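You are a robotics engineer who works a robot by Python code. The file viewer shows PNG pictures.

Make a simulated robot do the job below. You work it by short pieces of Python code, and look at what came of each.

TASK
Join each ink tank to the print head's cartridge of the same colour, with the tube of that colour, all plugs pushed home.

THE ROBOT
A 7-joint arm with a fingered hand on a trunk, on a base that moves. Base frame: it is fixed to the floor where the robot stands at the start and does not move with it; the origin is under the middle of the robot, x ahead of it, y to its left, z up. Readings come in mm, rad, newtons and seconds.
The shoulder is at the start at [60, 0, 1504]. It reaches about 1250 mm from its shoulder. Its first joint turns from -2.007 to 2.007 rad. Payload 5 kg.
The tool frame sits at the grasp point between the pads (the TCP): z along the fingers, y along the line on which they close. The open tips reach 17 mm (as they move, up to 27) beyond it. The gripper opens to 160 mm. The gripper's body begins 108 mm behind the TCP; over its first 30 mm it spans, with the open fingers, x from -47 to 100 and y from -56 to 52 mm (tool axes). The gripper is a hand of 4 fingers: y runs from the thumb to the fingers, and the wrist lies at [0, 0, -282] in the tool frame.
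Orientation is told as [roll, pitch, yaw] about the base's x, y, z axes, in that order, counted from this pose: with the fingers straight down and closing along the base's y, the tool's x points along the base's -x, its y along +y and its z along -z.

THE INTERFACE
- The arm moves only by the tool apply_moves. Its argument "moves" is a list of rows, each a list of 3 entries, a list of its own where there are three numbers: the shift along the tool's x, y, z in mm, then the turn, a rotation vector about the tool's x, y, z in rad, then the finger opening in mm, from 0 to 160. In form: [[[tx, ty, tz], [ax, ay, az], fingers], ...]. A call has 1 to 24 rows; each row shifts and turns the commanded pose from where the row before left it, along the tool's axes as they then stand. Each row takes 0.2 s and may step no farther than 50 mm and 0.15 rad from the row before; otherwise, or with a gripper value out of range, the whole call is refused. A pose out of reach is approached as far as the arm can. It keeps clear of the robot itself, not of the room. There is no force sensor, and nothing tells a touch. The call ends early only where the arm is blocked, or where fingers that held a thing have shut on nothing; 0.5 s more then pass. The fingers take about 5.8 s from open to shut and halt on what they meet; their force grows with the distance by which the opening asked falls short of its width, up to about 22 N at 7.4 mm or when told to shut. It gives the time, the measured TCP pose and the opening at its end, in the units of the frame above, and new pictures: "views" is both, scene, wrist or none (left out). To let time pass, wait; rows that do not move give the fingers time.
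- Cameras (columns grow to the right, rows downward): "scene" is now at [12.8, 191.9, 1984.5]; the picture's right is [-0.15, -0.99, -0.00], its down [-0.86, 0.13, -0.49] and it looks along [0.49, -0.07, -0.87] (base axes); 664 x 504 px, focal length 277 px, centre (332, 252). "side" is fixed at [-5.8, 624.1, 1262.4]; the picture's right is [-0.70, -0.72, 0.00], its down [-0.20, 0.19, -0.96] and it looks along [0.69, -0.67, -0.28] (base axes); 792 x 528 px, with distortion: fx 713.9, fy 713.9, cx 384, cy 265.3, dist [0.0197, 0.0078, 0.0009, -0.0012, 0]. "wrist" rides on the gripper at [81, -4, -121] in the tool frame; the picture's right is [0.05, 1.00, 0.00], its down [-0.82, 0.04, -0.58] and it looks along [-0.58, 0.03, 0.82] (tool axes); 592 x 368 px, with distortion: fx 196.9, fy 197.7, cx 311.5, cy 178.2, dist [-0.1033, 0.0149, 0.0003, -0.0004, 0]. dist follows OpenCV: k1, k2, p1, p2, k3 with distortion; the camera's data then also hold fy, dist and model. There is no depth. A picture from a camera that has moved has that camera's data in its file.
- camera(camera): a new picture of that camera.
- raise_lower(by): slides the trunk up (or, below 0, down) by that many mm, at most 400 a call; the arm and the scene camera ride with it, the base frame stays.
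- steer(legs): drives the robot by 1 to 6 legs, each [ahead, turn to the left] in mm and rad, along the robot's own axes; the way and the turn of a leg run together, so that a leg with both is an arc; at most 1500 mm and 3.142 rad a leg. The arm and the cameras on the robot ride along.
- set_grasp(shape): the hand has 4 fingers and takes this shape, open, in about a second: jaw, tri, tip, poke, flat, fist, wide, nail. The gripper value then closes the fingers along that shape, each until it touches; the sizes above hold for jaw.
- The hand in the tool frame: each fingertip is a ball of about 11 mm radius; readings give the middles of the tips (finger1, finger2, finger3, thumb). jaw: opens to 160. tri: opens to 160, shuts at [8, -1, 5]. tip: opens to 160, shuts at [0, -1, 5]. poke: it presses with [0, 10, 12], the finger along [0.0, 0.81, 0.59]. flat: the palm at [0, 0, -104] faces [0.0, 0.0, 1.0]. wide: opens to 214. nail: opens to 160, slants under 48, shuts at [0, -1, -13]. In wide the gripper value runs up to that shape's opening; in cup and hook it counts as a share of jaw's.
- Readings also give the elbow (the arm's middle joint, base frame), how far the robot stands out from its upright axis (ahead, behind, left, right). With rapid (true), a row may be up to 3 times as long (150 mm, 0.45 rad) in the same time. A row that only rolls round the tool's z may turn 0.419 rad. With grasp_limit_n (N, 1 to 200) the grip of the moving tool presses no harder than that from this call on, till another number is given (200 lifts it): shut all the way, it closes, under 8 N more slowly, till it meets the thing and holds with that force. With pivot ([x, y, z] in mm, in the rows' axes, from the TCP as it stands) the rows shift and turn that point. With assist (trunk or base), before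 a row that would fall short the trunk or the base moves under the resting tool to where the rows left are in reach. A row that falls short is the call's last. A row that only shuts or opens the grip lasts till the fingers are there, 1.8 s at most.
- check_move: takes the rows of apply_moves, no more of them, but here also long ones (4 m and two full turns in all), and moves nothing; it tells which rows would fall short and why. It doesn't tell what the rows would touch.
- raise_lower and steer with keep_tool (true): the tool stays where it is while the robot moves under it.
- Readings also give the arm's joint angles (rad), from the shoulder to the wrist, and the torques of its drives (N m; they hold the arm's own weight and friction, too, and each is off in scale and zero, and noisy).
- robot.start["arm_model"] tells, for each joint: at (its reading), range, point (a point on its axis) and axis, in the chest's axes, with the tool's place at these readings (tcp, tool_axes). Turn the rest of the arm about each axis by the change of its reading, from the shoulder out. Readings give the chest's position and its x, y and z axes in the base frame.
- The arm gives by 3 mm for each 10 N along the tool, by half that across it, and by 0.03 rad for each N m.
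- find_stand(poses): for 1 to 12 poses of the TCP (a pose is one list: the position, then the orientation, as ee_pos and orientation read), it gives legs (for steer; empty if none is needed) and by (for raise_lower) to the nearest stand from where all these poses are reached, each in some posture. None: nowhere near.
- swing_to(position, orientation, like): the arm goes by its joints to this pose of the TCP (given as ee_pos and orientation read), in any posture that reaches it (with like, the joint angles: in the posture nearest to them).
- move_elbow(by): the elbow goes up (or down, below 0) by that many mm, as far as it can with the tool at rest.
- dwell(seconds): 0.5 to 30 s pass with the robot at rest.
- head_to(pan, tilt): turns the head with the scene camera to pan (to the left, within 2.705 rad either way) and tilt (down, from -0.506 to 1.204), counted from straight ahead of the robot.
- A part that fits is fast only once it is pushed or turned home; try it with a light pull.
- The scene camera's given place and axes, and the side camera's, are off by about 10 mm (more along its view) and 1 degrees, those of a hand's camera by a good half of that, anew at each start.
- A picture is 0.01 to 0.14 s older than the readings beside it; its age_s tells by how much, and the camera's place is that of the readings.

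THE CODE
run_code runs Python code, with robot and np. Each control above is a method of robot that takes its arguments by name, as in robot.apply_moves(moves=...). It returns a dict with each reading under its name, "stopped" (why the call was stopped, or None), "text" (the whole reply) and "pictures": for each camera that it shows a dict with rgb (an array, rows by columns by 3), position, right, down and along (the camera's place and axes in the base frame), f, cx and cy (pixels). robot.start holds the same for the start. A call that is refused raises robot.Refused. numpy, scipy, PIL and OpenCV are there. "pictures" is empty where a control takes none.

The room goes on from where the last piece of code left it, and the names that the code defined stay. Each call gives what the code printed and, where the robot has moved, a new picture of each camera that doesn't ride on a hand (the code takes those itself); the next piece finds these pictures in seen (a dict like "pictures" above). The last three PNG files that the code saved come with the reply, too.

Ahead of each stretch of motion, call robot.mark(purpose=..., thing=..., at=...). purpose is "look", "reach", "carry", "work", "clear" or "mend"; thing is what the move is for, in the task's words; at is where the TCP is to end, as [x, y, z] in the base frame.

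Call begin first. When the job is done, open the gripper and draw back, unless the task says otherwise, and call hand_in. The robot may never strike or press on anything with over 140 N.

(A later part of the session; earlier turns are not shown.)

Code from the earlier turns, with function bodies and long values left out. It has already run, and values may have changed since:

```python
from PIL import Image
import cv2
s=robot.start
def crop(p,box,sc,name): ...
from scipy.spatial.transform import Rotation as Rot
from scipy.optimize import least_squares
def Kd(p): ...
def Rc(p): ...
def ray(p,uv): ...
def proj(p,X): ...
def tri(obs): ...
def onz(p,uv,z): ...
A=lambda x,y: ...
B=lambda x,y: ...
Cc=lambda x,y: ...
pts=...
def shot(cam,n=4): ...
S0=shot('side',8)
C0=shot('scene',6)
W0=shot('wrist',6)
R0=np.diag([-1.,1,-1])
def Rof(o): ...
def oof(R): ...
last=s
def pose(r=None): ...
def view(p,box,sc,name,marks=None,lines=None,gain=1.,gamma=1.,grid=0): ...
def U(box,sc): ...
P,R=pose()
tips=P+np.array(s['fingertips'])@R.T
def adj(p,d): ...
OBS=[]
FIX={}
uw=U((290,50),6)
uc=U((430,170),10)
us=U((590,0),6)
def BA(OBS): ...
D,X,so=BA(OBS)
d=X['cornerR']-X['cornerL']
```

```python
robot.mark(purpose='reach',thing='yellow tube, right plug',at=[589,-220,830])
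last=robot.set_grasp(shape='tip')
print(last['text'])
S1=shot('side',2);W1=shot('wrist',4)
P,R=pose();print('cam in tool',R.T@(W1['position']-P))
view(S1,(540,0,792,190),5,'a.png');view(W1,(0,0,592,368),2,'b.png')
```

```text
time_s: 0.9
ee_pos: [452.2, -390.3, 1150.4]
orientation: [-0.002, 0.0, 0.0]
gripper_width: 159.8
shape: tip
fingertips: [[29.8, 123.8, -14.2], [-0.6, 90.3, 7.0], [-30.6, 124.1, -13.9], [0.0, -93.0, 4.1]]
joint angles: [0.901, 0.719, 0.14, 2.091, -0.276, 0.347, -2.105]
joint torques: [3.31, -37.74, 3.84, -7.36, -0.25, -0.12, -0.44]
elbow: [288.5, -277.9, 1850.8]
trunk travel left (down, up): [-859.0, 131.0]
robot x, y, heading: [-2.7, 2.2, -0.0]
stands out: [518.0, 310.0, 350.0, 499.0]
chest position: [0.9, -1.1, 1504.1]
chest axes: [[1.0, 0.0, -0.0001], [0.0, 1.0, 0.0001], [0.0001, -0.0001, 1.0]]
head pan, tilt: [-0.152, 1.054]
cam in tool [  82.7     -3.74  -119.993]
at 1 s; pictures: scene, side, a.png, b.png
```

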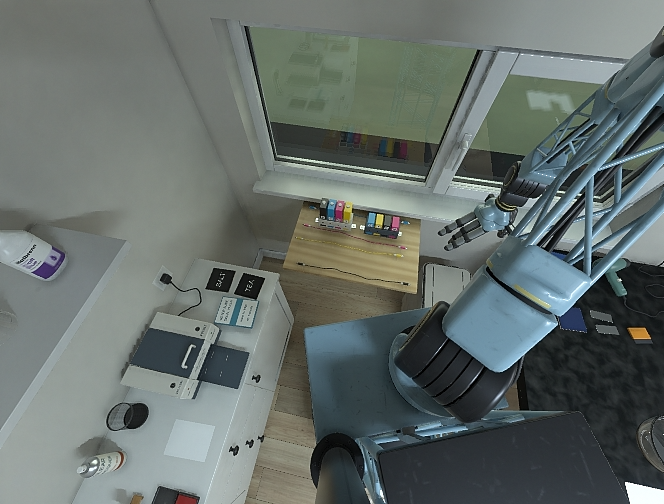

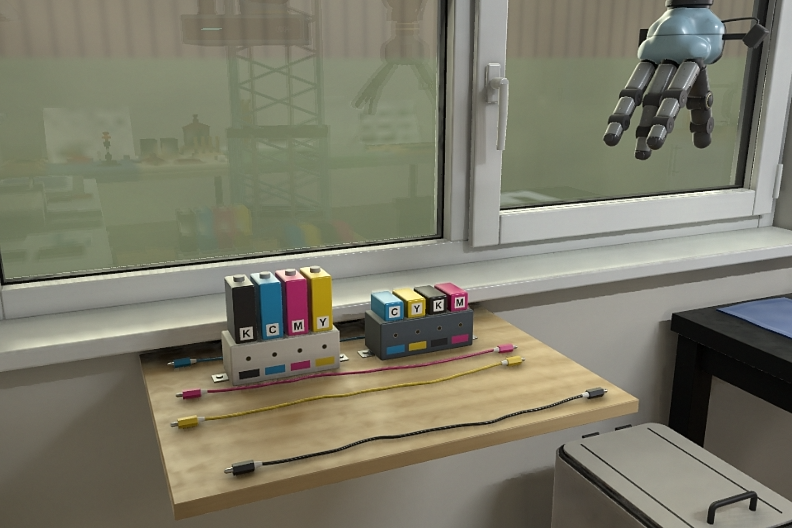

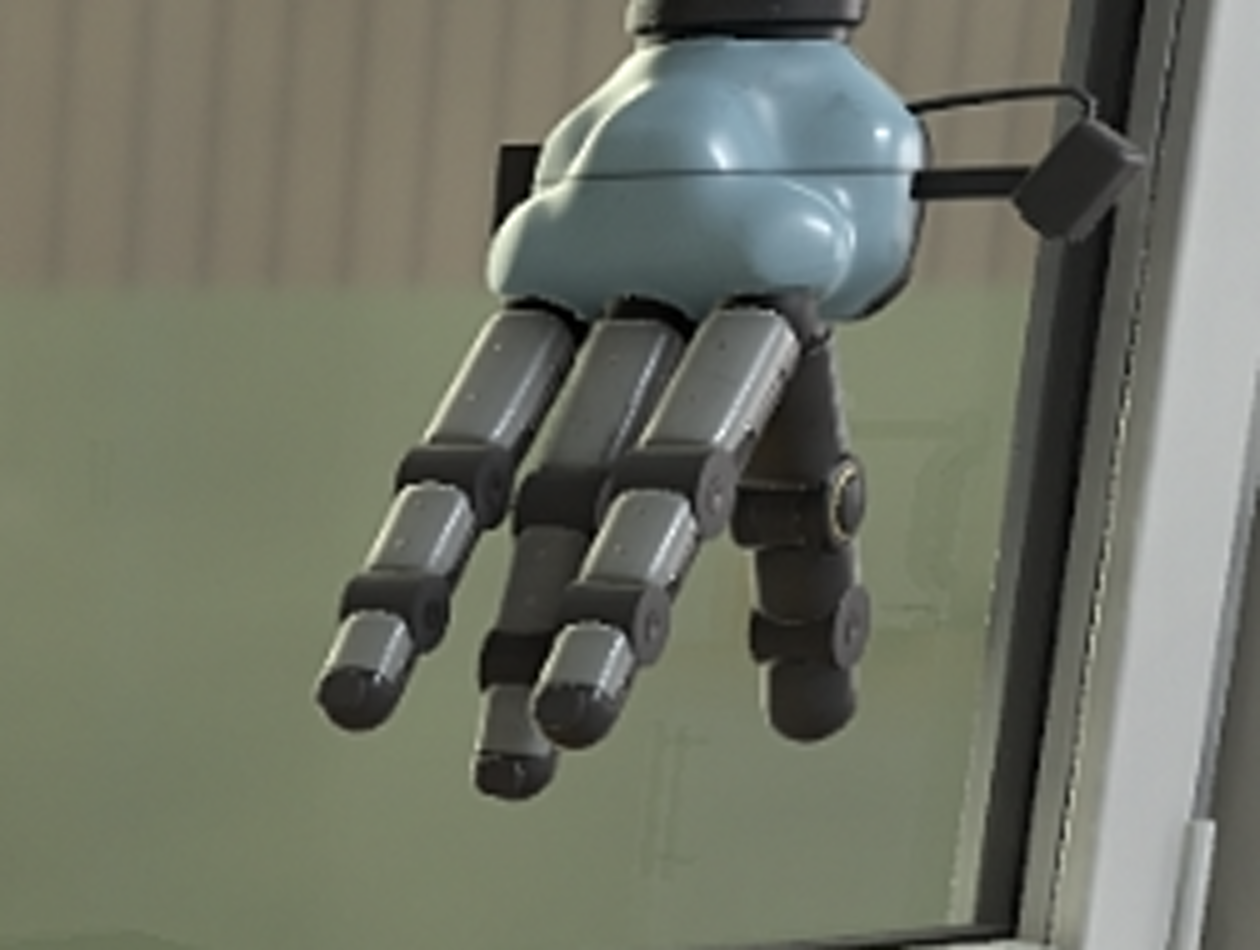

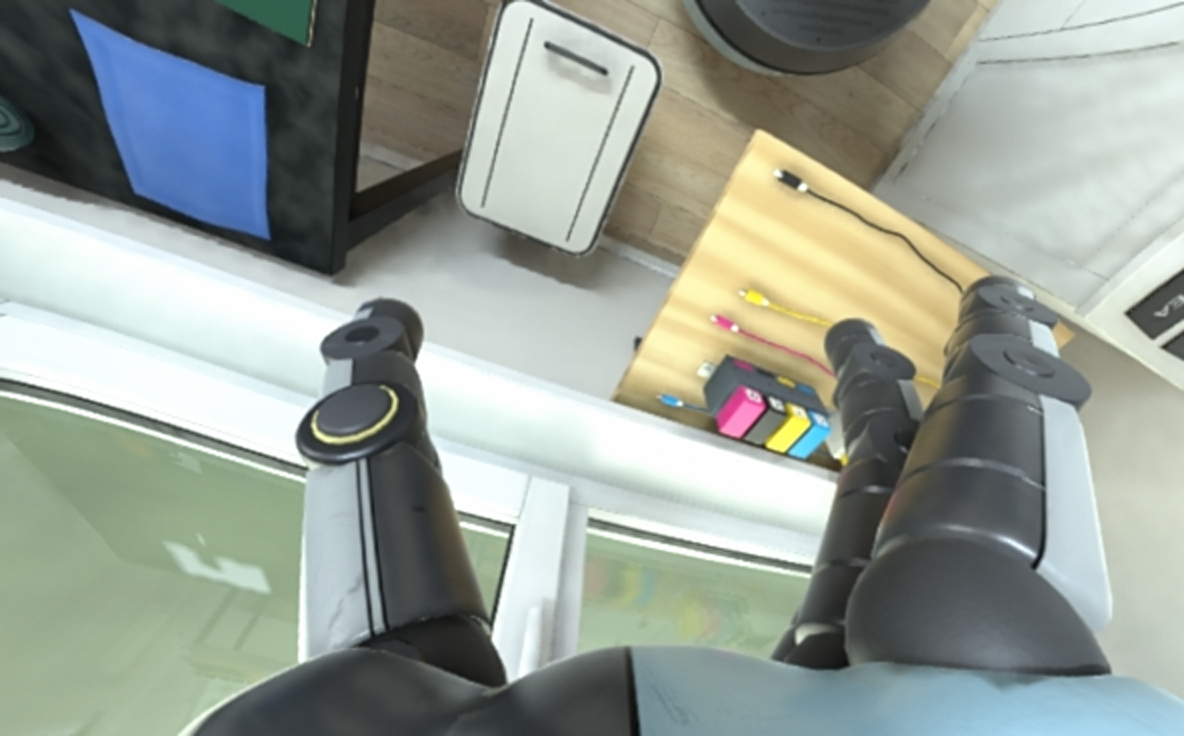

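```python
HD=np.radians(-20.7);ZT=811.5
O=np.r_[X['tK'][:2],ZT]
def frame(): 
    n=np.array([np.cos(HD),np.sin(HD),0]);u=np.array([np.sin(HD),-np.cos(HD),0]);return np.array([u,n,[0,0,1]]).T
F=frame()
tb=lambda X_:(np.array(X_)-O)@F
bt=lambda x:np.array(x)@F.T+O
for k,v in X.items(): print(k,tb(v).round(1))
Sa=adj(S0,D['side']);Ca=adj(C0,D['scene']);Wa=adj(W1,D['wrist'])
def onpl(p,uv,ax,val):
    o,v=ray(p,uv);o=tb(o);v=v@F;return o+v*(val-o[ax])/v[ax]
print('tank face',[onpl(Sa,A(*q),1,0).round(1) for q in[(505,484),(1048,408),(515,677),(1049,588)]])
print('head face',[onpl(Sa,B(*q),1,0).round(1) for q in[(205,371),(665,298),(209,550),(661,470)]])
print('head holes',[onpl(Sa,B(*q),1,0).round(1) for q in[(278,427),(388,409),(497,391),(602,373)]])
print('tank side',[onpl(Sa,A(*q),0,-25).round(1) for q in[(457,408),(465,592)]])
print('tankK side',[onpl(Sa,A(*q),0,-16).round(1) for q in[(528,468),(513,183),(470,133),(487,400)]])
print('head side',[onpl(Sa,B(*q),0,206).round(1) for q in[(124,303),(127,475)]])
print('cartC side',[onpl(Sa,B(*q),0,215).round(1) for q in[(222,357),(222,268),(155,210),(155,297)]])
def boxl(lo,hi):
    L=[]
    for ax in range(3):
        a,b=[i for i in range(3) if i!=ax]
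        for x in(lo[a],hi[a]):
            for y in(lo[b],hi[b]):
                q=np.zeros((8,3));q[:,a]=x;q[:,b]=y;q[:,ax]=np.linspace(lo[ax],hi[ax],8);L.append(q)
    return L
# sill's front top edge: rays in the (v,z) plane
for nm,p,q in [('side',Sa,A(300,385)),('side low',Sa,A(300,470)),('scene',Ca,Cc(720,203)),('side backtable',Sa,A(50,522)),('side window foot',Sa,A(300,228)),('scene window foot',Ca,Cc(720,62))]:
    print(nm,[onpl(p,q,1,v).round(0) for v in (110,130,150,200,250)])
for k,(a,b) in {'yL':((103,446),(450,390)),'mL':((157,152),(472,117)),'kL':((643,915),(1022,838))}.items():
    f=U((160,380),10);a=onpl(Sa,f(*a),2,7);b=onpl(Sa,f(*b),2,7);print(k,a,b,np.linalg.norm(a-b),np.degrees(np.arctan2(*(a-b)[[1,0]])))
```

```text
cL [-81.1 103.7   7.1]
cR [407.9 107.8   7.1]
capC [ 38.   36.4 153.7]
capK [ -0.1  34.8 153.8]
capM [ 76.4  36.4 153.5]
capY [114.8  36.9 153.4]
cornerL [-137.7 -256.4   -2.2]
cornerR [ 489.2 -255.7   -2.3]
hC [231.   -0.3  40.3]
hY [269.6   0.8  40.3]
kL [ -58.1 -228.3    7. ]
kR [ 433.  -230.8    7.1]
mL [-83.6 -12.7   7. ]
mR [405.5 -43.5   7.1]
scr1 [-37.4  31.4   6.1]
scr2 [152.   33.7   4.9]
scr3 [195.3  34.8   4.1]
tC [37.9  0.1 40.3]
tK [ 0.   0.  40.3]
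tM [76.1  0.1 40.3]
tY [114.4  -0.2  40.3]
yL [-100.3  -93.4    7.1]
yR [390.2 -91.7   7.1]
tank face [array([-23.9,   0. ,  62.3]), array([138.9,  -0. ,  60.5]), array([-24.5,   0. ,   2.8]), array([138.1,   0. ,   2. ])]
head face [array([206.4,   0. ,  62.4]), array([368.3,   0. ,  63.8]), array([207.6,   0. ,   2.7]), array([369. ,   0. ,   3.8])]
head holes [array([231. ,  -0. ,  40.1]), array([269. ,   0. ,  40.4]), array([307.6,   0. ,  40.7]), array([345.8,   0. ,  41.2])]
tank side [array([-25. ,  67. ,  61.8]), array([-25. ,  75. ,  -1.2])]
tankK side [array([-16. ,   6.3,  63.6]), array([-16. ,   2.3, 150.1]), array([-16. ,  66.3, 147. ]), array([-16. ,  66.9,  63. ])]
head side [array([206. ,  67.5,  62.7]), array([206. ,  66.3,   3.3])]
cartC side [array([215. ,   6.9,  63.3]), array([215. ,   6.8,  92.5]), array([215. ,  62.3,  94.8]), array([215. ,  62.9,  65. ])]
side [array([-65., 110.,  60.]), array([-62., 130.,  53.]), array([-60., 150.,  46.]), array([-54., 200.,  27.]), array([-48., 250.,   9.])]
side low [array([-67., 110.,  33.]), array([-64., 130.,  25.]), array([-62., 150.,  17.]), array([-56., 200.,  -3.]), array([-51., 250., -22.])]
scene [array([165., 110.,  81.]), array([164., 130.,  56.]), array([163., 150.,  31.]), array([161., 200., -30.]), array([158., 250., -92.])]
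side backtable [array([-140.,  110.,   28.]), array([-139.,  130.,   20.]), array([-138.,  150.,   12.]), array([-136.,  200.,   -8.]), array([-134.,  250.,  -28.])]
side window foot [array([-61., 110., 110.]), array([-59., 130., 104.]), array([-56., 150.,  98.]), array([-50., 200.,  82.]), array([-44., 250.,  66.])]
scene window foot [array([154., 110., 205.]), array([152., 130., 183.]), array([151., 150., 161.]), array([148., 200., 107.]), array([145., 250.,  52.])]
yL [-121.993  -92.182    7.   ] [-79.165 -94.659   7.   ] 42.90012195182156 176.6895733400808
mL [-104.93    -8.707    7.   ] [-63.171 -14.937   7.   ] 42.220492416694874 171.51501670562567
kL [ -79.595 -228.385    7.   ] [ -36.736 -229.516    7.   ] 42.8742753769576 178.4889300435241
at 1 s; pictures: none, as the robot has not moved
```

```python
from scipy.spatial.transform import Slerp, RotationSpline
from scipy.interpolate import PchipInterpolator
rad=np.radians
Rx=lambda a:Rot.from_euler('x',a,degrees=True).as_matrix()
Ry=lambda a:Rot.from_euler('y',a,degrees=True).as_matrix()
Rz=lambda a:Rot.from_euler('z',a,degrees=True).as_matrix()
PIN=np.array([0,-1,5.])
def gR(psi,t,rho,cfg):  # psi: pin heading in the table frame (90 = into the sockets)
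    if cfg=='A': return F@Rz(psi)@Rx(rho)@Ry(-t)@R0
    return F@Rz(psi)@Rx(-rho)@Ry(-t)@Rz(180)@R0
def gP(x,psi,t,rho,cfg):
    R=gR(psi,t,rho,cfg);return bt(x)-R@PIN,R
def path(keys,n,ease=True,w=None):
    Ps=np.array([k[0] for k in keys]);Rs=Rot.from_matrix([k[1] for k in keys])
    if w is None:
        w=[max(np.linalg.norm(Ps[i+1]-Ps[i]),300*(Rs[i].inv()*Rs[i+1]).magnitude(),1e-3) for i in range(len(keys)-1)]
    tt=np.r_[0,np.cumsum(w)];tt=tt/tt[-1]
    v=np.ones(n)
    if ease and n>3: v[0]=v[-1]=.45;v[1]=v[-2]=.85
    ss=np.clip(np.cumsum(v)/v.sum(),0,1)
    return list(zip(PchipInterpolator(tt,Ps)(ss),Slerp(tt,Rs)(ss).as_matrix()))
def rows(pl,g,start=None):
    P,R=start or pose();out=[]
    gs=g if np.ndim(g) else [g]*len(pl)
    for (P2,R2),gg in zip(pl,gs):
        out.append([(R.T@(P2-P)).tolist(),Rot.from_matrix(R.T@R2).as_rotvec().tolist(),float(gg)]);P,R=P2,R2
    return out
AM=s['arm_model']
def fk(q,chest):
    Rr=np.eye(3);t=np.zeros(3);pts_=[]
    for i in range(7):
        a=np.array(AM['axis'][i]);a=a/np.linalg.norm(a);p=np.array(AM['point'][i])
        pts_.append(Rr@p+t+chest)
        Ri=Rot.from_rotvec(a*(q[i]-AM['at'][i])).as_matrix()
        t=t+Rr@(p-Ri@p);Rr=Rr@Ri
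    return Rr@np.array(AM['tcp'])+t+chest,Rr@np.array(AM['tool_axes']).T,pts_
def ik(P,R,q0,chest=np.array([0,0,1504.]),q3=0.1):
    def f(q):
        p,r,_=fk(q,chest);return np.r_[(p-P)/100,Rot.from_matrix(r.T@R).as_rotvec(),.02*(q[2]-q3)]
    so=least_squares(f,q0);return so.x,so.cost
def track(pl,q,**k):
    Q=[]
    for P,R in pl: q,c=ik(P,R,q,**k);Q.append(q)
    return np.array(Q)
q0=np.array(last['joint angles'])
pl=path([pose(),gP([-96,-93.5,60],177,40,2.3,'A')],24)
Q=track(pl,q0);print(Q[[5,11,17,23]])
Q2=track(path([pl[-1],gP([114,-30,45],90,40,2.3,'A')],12),Q[-1]);print(Q2[[3,7,11]])
Q3=track(path([gP([114,-30,45],90,40,2.3,'A'),gP([386,-92,12],0,35,2,'B'),gP([270,-30,45],90,35,2,'B')],24),Q2[-1]);print(Q3[2::3])
print(robot.check_move(moves=rows(pl,30))['text'])
```

```text
[[ 0.662  0.827  0.1    2.16   0.668  0.152 -3.084]
 [ 0.407  1.01   0.1    2.091  1.824  0.27  -4.301]
 [ 0.165  1.219  0.1    1.861  1.896  0.438 -4.453]
 [-0.02   1.43   0.1    1.512  1.73   0.548 -4.366]]
[[ 0.011  1.407  0.1    1.702  2.484  0.611 -4.739]
 [-0.012  1.411  0.1    1.804  3.129  0.765 -4.805]
 [-0.046  1.42   0.1    1.787  3.589  0.798 -4.744]]
[[ 0.119  1.382  0.1    1.848  3.481  0.616 -5.096]
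 [ 0.249  1.358  0.1    1.82   3.779  0.365 -5.891]
 [ 0.278  1.377  0.1    1.726  4.644  0.374 -7.155]
 [ 0.232  1.438  0.1    1.606  4.996  0.618 -7.858]
 [ 0.183  1.46   0.1    1.651  4.726  0.711 -7.965]
 [ 0.191  1.439  0.1    1.796  4.175  0.744 -7.864]
 [ 0.222  1.416  0.1    1.877  3.718  0.792 -7.917]
 [ 0.238  1.39   0.1    1.884  3.419  0.763 -8.017]]
every row is in reach
fingertips at the last pose, as now bent (base frame): [[630.0, 253.0, 872.0], [676.0, 272.0, 873.0], [650.0, 294.0, 910.0], [843.0, 197.0, 869.0]]
at 1 s; pictures: scene, side
```

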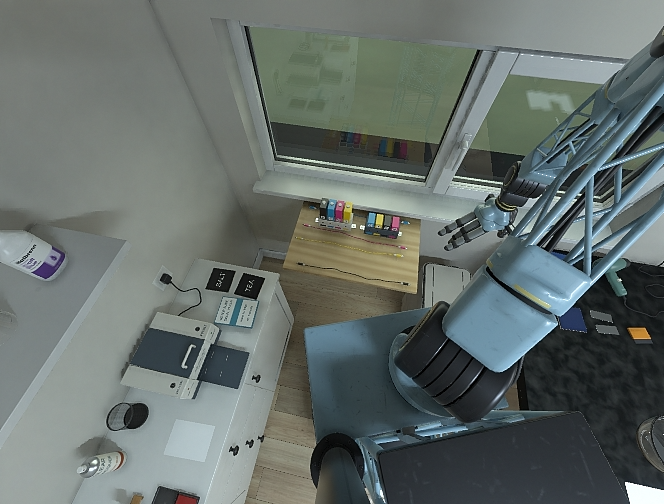

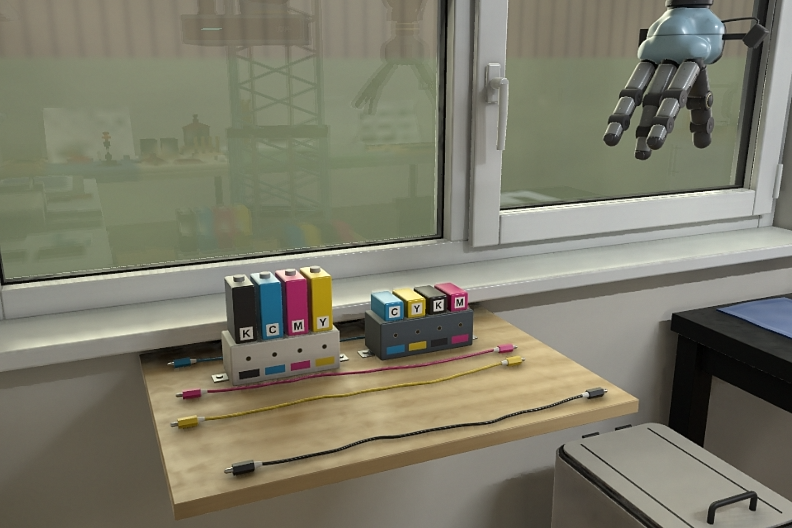

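```python
def flip(q): q=q.copy();q[4]-=np.pi;q[5]*=-1;q[6]+=np.pi;return q
qe=flip(Q[-1]);print(qe)
ch=np.array([0,0,1504.])
for a in np.linspace(0,1,11):
    q=q0+(qe-q0)*a;p,r,pp=fk(q,ch);print(round(a,1),tb(p).round(0),np.degrees(oof(r)).round(0),q[4:],tb(pp[5]).round(0))
```

```text
[-0.02   1.43   0.1    1.512 -1.412 -0.548 -1.224]
0.0 [ 598. -160.  339.] [-0. -0. -0.] [-0.276  0.347 -2.105] [ 597. -161.  621.]
0.1 [ 567. -104.  312.] [-4. -3.  6.] [-0.39   0.258 -2.017] [ 558. -126.  592.]
0.2 [522. -50. 284.] [-6. -7. 12.] [-0.503  0.168 -1.929] [514. -95. 562.]
0.3 [463.  -5. 256.] [ -8. -11.  19.] [-0.617  0.079 -1.841] [466. -71. 530.]
0.4 [393.  31. 228.] [ -9. -15.  26.] [-0.73  -0.011 -1.753] [414. -53. 497.]
0.5 [313.  52. 201.] [-10. -20.  33.] [-0.844 -0.1   -1.665] [360. -42. 462.]
0.6 [228.  57. 173.] [ -9. -24.  40.] [-0.958 -0.19  -1.577] [304. -38. 427.]
0.7 [140.  45. 145.] [ -8. -28.  47.] [-1.071 -0.279 -1.489] [248. -41. 391.]
0.8 [ 55.  15. 118.] [ -5. -33.  53.] [-1.185 -0.369 -1.401] [193. -52. 354.]
0.9 [-24. -32.  91.] [ -2. -36.  59.] [-1.298 -0.458 -1.313] [139. -70. 317.]
1.0 [-93. -95.  64.] [  3. -40.  64.] [-1.412 -0.548 -1.224] [ 88. -95. 280.]
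at 1 s; pictures: none, as the robot has not moved
```

```python
wp=gP([190,-135,165],152,33,0,'A')
qw,c=ik(*wp,qe);print(qw,c)
for a in (.25,.5,.75):
    p,r,pp=fk(q0+(qw-q0)*a,ch);print(tb(p).round(0),tb(p+r@[0,-105,4]).round(0))
robot.mark(purpose='reach',thing='yellow tube, left plug',at=bt([-96,-93.5,14]).tolist())
last=robot.swing_to(position=wp[0].tolist(),orientation=oof(wp[1]).tolist(),like=qw.tolist())
print(last['text'])
LOG=[]
def snap(nw=8):
    w=shot('wrist',nw);sd=shot('side',2);w['r']=sd['r']={k:v for k,v in last.items() if k!='pictures'}
    LOG.append((w,sd));P,R=pose()
    print('#',len(LOG)-1,'cam in tool',R.T@(w['position']-P),'pinch',tb(P+R@PIN).round(1),'width',last['gripper_width'],'stopped',last['stopped'])
    return w,sd
w,sd=snap()
print(pose()[0]-wp[0],Rot.from_matrix(wp[1].T@pose()[1]).as_rotvec())
view(w,(0,0,592,368),2.6,'a.png')
```

```text
[ 0.366  1.131  0.1    2.134 -0.805 -0.577 -1.848] 1.924738585472836e-22
[ 524. -115.  284.] [613. -60. 286.]
[425. -90. 235.] [503. -20. 239.]
[310. -96. 196.] [374. -12. 198.]
time_s: 4.0
ee_pos: [618.5, -18.5, 982.0]
orientation: [-0.002, -0.581, 0.724]
gripper_width: 159.8
shape: tip
fingertips: [[29.8, 123.8, -14.2], [0.1, 90.0, 6.2], [-30.6, 124.1, -13.9], [0.0, -93.0, 4.1]]
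joint angles: [0.337, 1.127, 0.072, 2.136, -0.813, -0.602, -1.822]
joint torques: [5.34, -41.34, 5.32, 0.81, -0.89, -1.57, -0.17]
elbow: [503.9, -152.7, 1677.2]
trunk travel left (down, up): [-859.0, 131.0]
robot x, y, heading: [-2.7, 2.2, -0.0]
stands out: [702.0, 310.0, 350.0, 350.0]
chest position: [0.9, -1.0, 1504.1]
chest axes: [[1.0, 0.0, -0.0001], [0.0, 1.0, 0.0001], [0.0001, -0.0001, 1.0]]
head pan, tilt: [-0.152, 1.054]
# 0 cam in tool [  83.231   -1.815 -121.399] pinch [ 189.  -133.7  166.3] width 159.8 stopped None
[1.588 0.442 1.307] [ 0.    -0.005 -0.003]
at 4 s; pictures: scene, side, a.png
```

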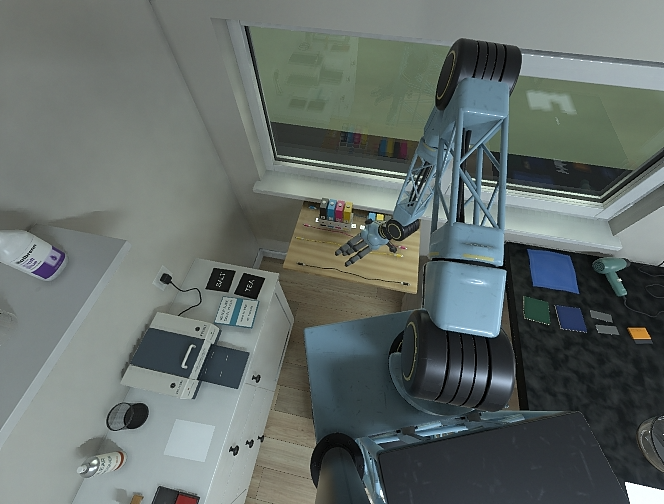

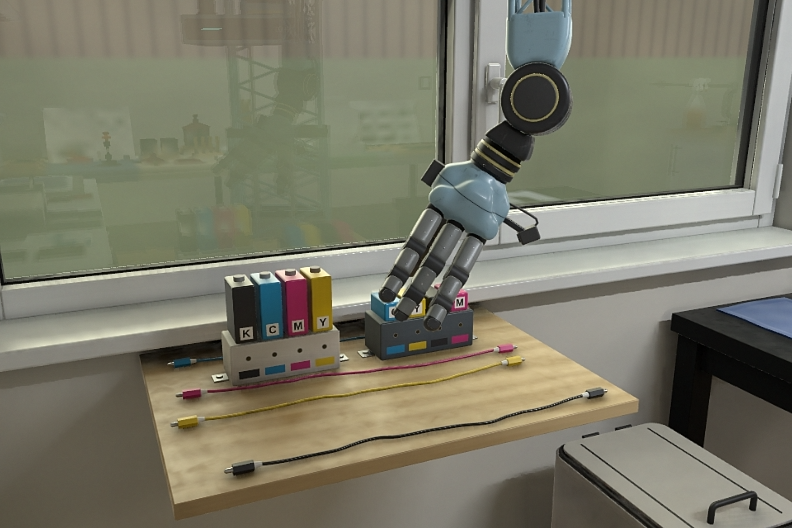

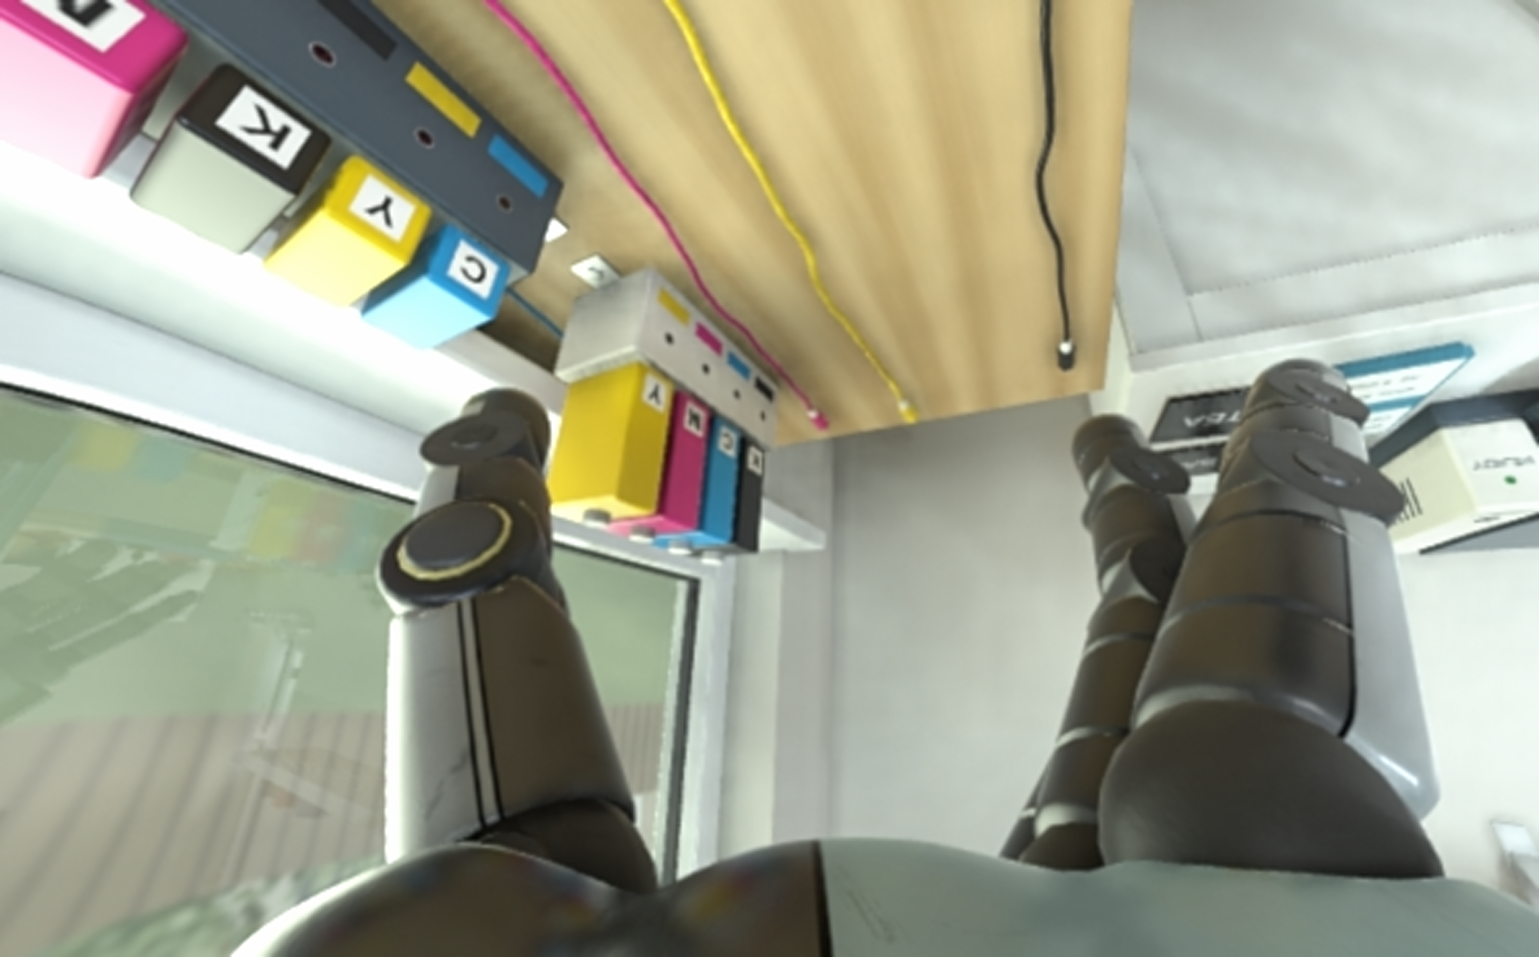

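```python
def darkc(p,uv,r=3.0):
    g=p['rgbf'].mean(2);c=np.array(uv,float)
    for it in range(6):
        x0,y0=int(round(c[0])),int(round(c[1]));k=int(r+3)
        yy,xx=np.mgrid[y0-k:y0+k+1,x0-k:x0+k+1];pa=g[y0-k:y0+k+1,x0-k:x0+k+1]
        d=np.hypot(xx-c[0],yy-c[1]);bg=np.median(pa[(d>r)&(d<r+2)]);mn=pa[d<=r].min()
        wt=np.clip(bg-pa-.2*(bg-mn),0,None)*(d<=r)
        c=np.array([(wt*xx).sum(),(wt*yy).sum()])/wt.sum()
    return c
u_=U((0,0),2.6)
for k,q,r in [('tK',(763,415),2.5),('tC',(737,394),2.5),('tM',(706,369),2.7),('tY',(669,338),3),('hC',(504,202),3.5),('hY',(424,136),4),('hK',(322,53),5)]:
    c=darkc(w,u_(*q),r);OBS.append((w,'wrist',k,c,.4));print(k,c,proj(adj(w,D['wrist']),X[k])[0] if k in X else '')
for k,q in [('kL',(1066,358)),('yL',(908,414)),('mL',(820,421)),('cornerL',(1104,387))]:
    OBS.append((w,'wrist',k,u_(*q),.8));print(k,u_(*q),proj(adj(w,D['wrist']),X[k])[0])
OBS=[o for o in OBS if not(o[1]=='side' and o[2][0] in 'th')]
SH={}
for k,q in {'tK':A(593,542),'tC':A(722,522),'tM':A(848,502),'tY':A(972,483),'hC':B(278,427),'hY':B(388,409),'hK':B(497,391),'hM':B(602,373)}.items():
    SH[k]=darkc(S0,q,3.3)
    if k!='hM':OBS.append((S0,'side',k,SH[k],.3))
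D,X,so=BA(OBS);print(D,so.cost,len(so.fun))
for k,v in X.items(): print(k,tb(v).round(1))
for ww,r in ((W0,s),(w,last)):
    p,Rr,_=fk(np.array(r['joint angles']),np.array(r['chest position']));print(Rr.T@(ww['position']-p),Rot.from_matrix(Rr.T@Rc(ww)).as_rotvec(),Rot.from_matrix(pose(r)[1].T@Rc(ww)).as_rotvec())
print(wp[1].T@(w['position']-wp[0]),Rot.from_matrix(wp[1].T@Rc(w)).as_rotvec())
P,R=pose()
view(sd,(360,140,560,340),6,'a.png',proj(adj(sd,D['side']),P+np.array(last['fingertips'])@R.T))
```

```text
tK [292.981 159.488] [294.517 157.861]
tC [282.965 151.235] [284.544 149.44 ]
tM [271.014 141.382] [272.843 139.491]
tY [256.967 129.787] [259.082 127.626]
hC [193.631  77.533] [196.59   74.627]
hY [162.95   52.351] [165.404  49.256]
hK [123.594  20.17 ] 
kL (409.5, 137.19230769230768) [411.133 135.574]
yL (348.7307692307692, 158.73076923076923) [350.638 156.653]
mL (314.88461538461536, 161.4230769230769) [316.907 159.437]
cornerL (424.1153846153846, 148.34615384615384) [423.638 148.057]
{'side': array([ 3.839,  3.629, -5.471,  0.006, -0.014,  0.002]), 'scene': array([-1.459, -0.189,  8.019, -0.005,  0.005,  0.009]), 'wrist': array([-1.702,  2.47 ,  1.254, -0.   , -0.002,  0.009])} 17.31625510821638 186
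cL [-80.6 108.1   9.4]
cR [408.7 106.4   9.4]
capC [ 38.7  38.  156.6]
capK [  0.7  36.7 156.7]
capM [ 77.1  37.9 156.4]
capY [115.4  38.2 156.2]
cornerL [-137.6 -254.9    0.4]
cornerR [ 487.2 -256.1    0.2]
hC [231.4   1.7  42.6]
hK [307.9   1.5  42.7]
hY [269.5   1.7  42.6]
kL [ -58.  -226.     9.4]
kR [ 431.6 -230.9    9.4]
mL [-83.2  -8.8   9.4]
mR [404.7 -43.5   9.4]
scr1 [-37.1  33.9   9. ]
scr2 [152.1  35.3   7.6]
scr3 [195.3  36.3   6.8]
tC [38.5  2.3 42.7]
tK [ 0.3  2.6 42.7]
tM [76.7  2.2 42.6]
tY [114.9   2.1  42.6]
yL [-100.1  -89.9    9.4]
yR [389.4 -91.7   9.4]
[  83.114   -2.601 -119.488] [-0.49  -0.465  1.467] [-0.491 -0.467  1.467]
[  83.103   -1.232 -120.811] [-0.491 -0.464  1.467] [-0.487 -0.467  1.466]
[  81.881   -2.721 -121.266] [-0.491 -0.47   1.463]
at 4 s; pictures: a.png
```

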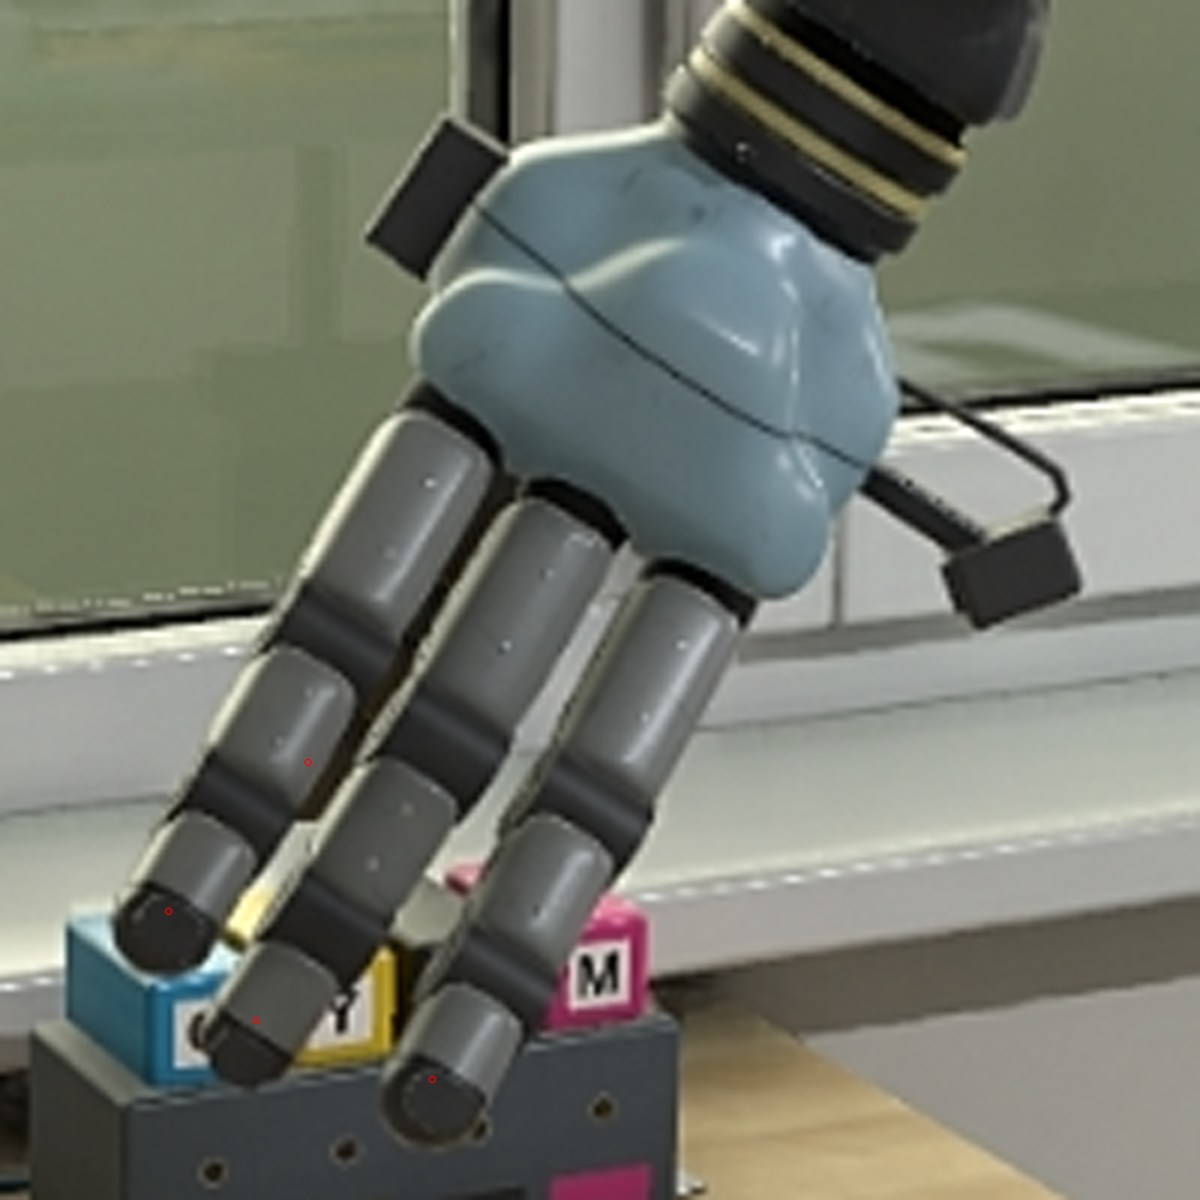

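```python
CMD=wp
def go(keys,n,g,ease=True,w=None,check=True,**kw):
    global last,CMD
    pl=path([CMD]+list(keys),n,ease,w);rw=rows(pl,g,CMD)
    if check:
        t=robot.check_move(moves=rw)['text']
        if not t.startswith('every row'): print(t);raise Exception('reach')
    last=robot.apply_moves(moves=rw,**kw);CMD=pl[-1]
    P,R=pose();print('err',((P-CMD[0])@F).round(1),Rot.from_matrix(CMD[1].T@R).as_rotvec(),'q',last['joint angles'],last['stopped'],'w',last['gripper_width'])
    return last
go([gP([-88,-91,50],177,40,2.3,'A')],21,34)
w,sd=snap();print(last['fingertips'])
view(w,(0,0,592,368),2.6,'a.png')
P,R=pose()
view(sd,(130,270,330,450),6,'b.png',proj(adj(sd,D['side']),P+np.array(last['fingertips'])@R.T))
view(w,(250,100,390,220),9,'c.png',proj(adj(w,D['wrist']),np.r_[P+np.array(last['fingertips'])@R.T,[X['yL'],X['mL']]]))
```

```text
err [-0.7  1.1 -0.4] [-0.001  0.004  0.001] q [0.175, 1.485, 0.339, 1.499, -1.606, -0.342, -1.248] None w 33.0
# 1 cam in tool [  81.795   -2.42  -119.831] pinch [-88.7 -89.9  49.6] width 33.0 stopped None
[[30.4, 124.3, -14.8], [0.6, 26.7, 6.6], [-29.8, 124.7, -15.1], [-0.4, -29.0, 3.3]]
at 9 s; pictures: scene, side, a.png, b.png, c.png
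```

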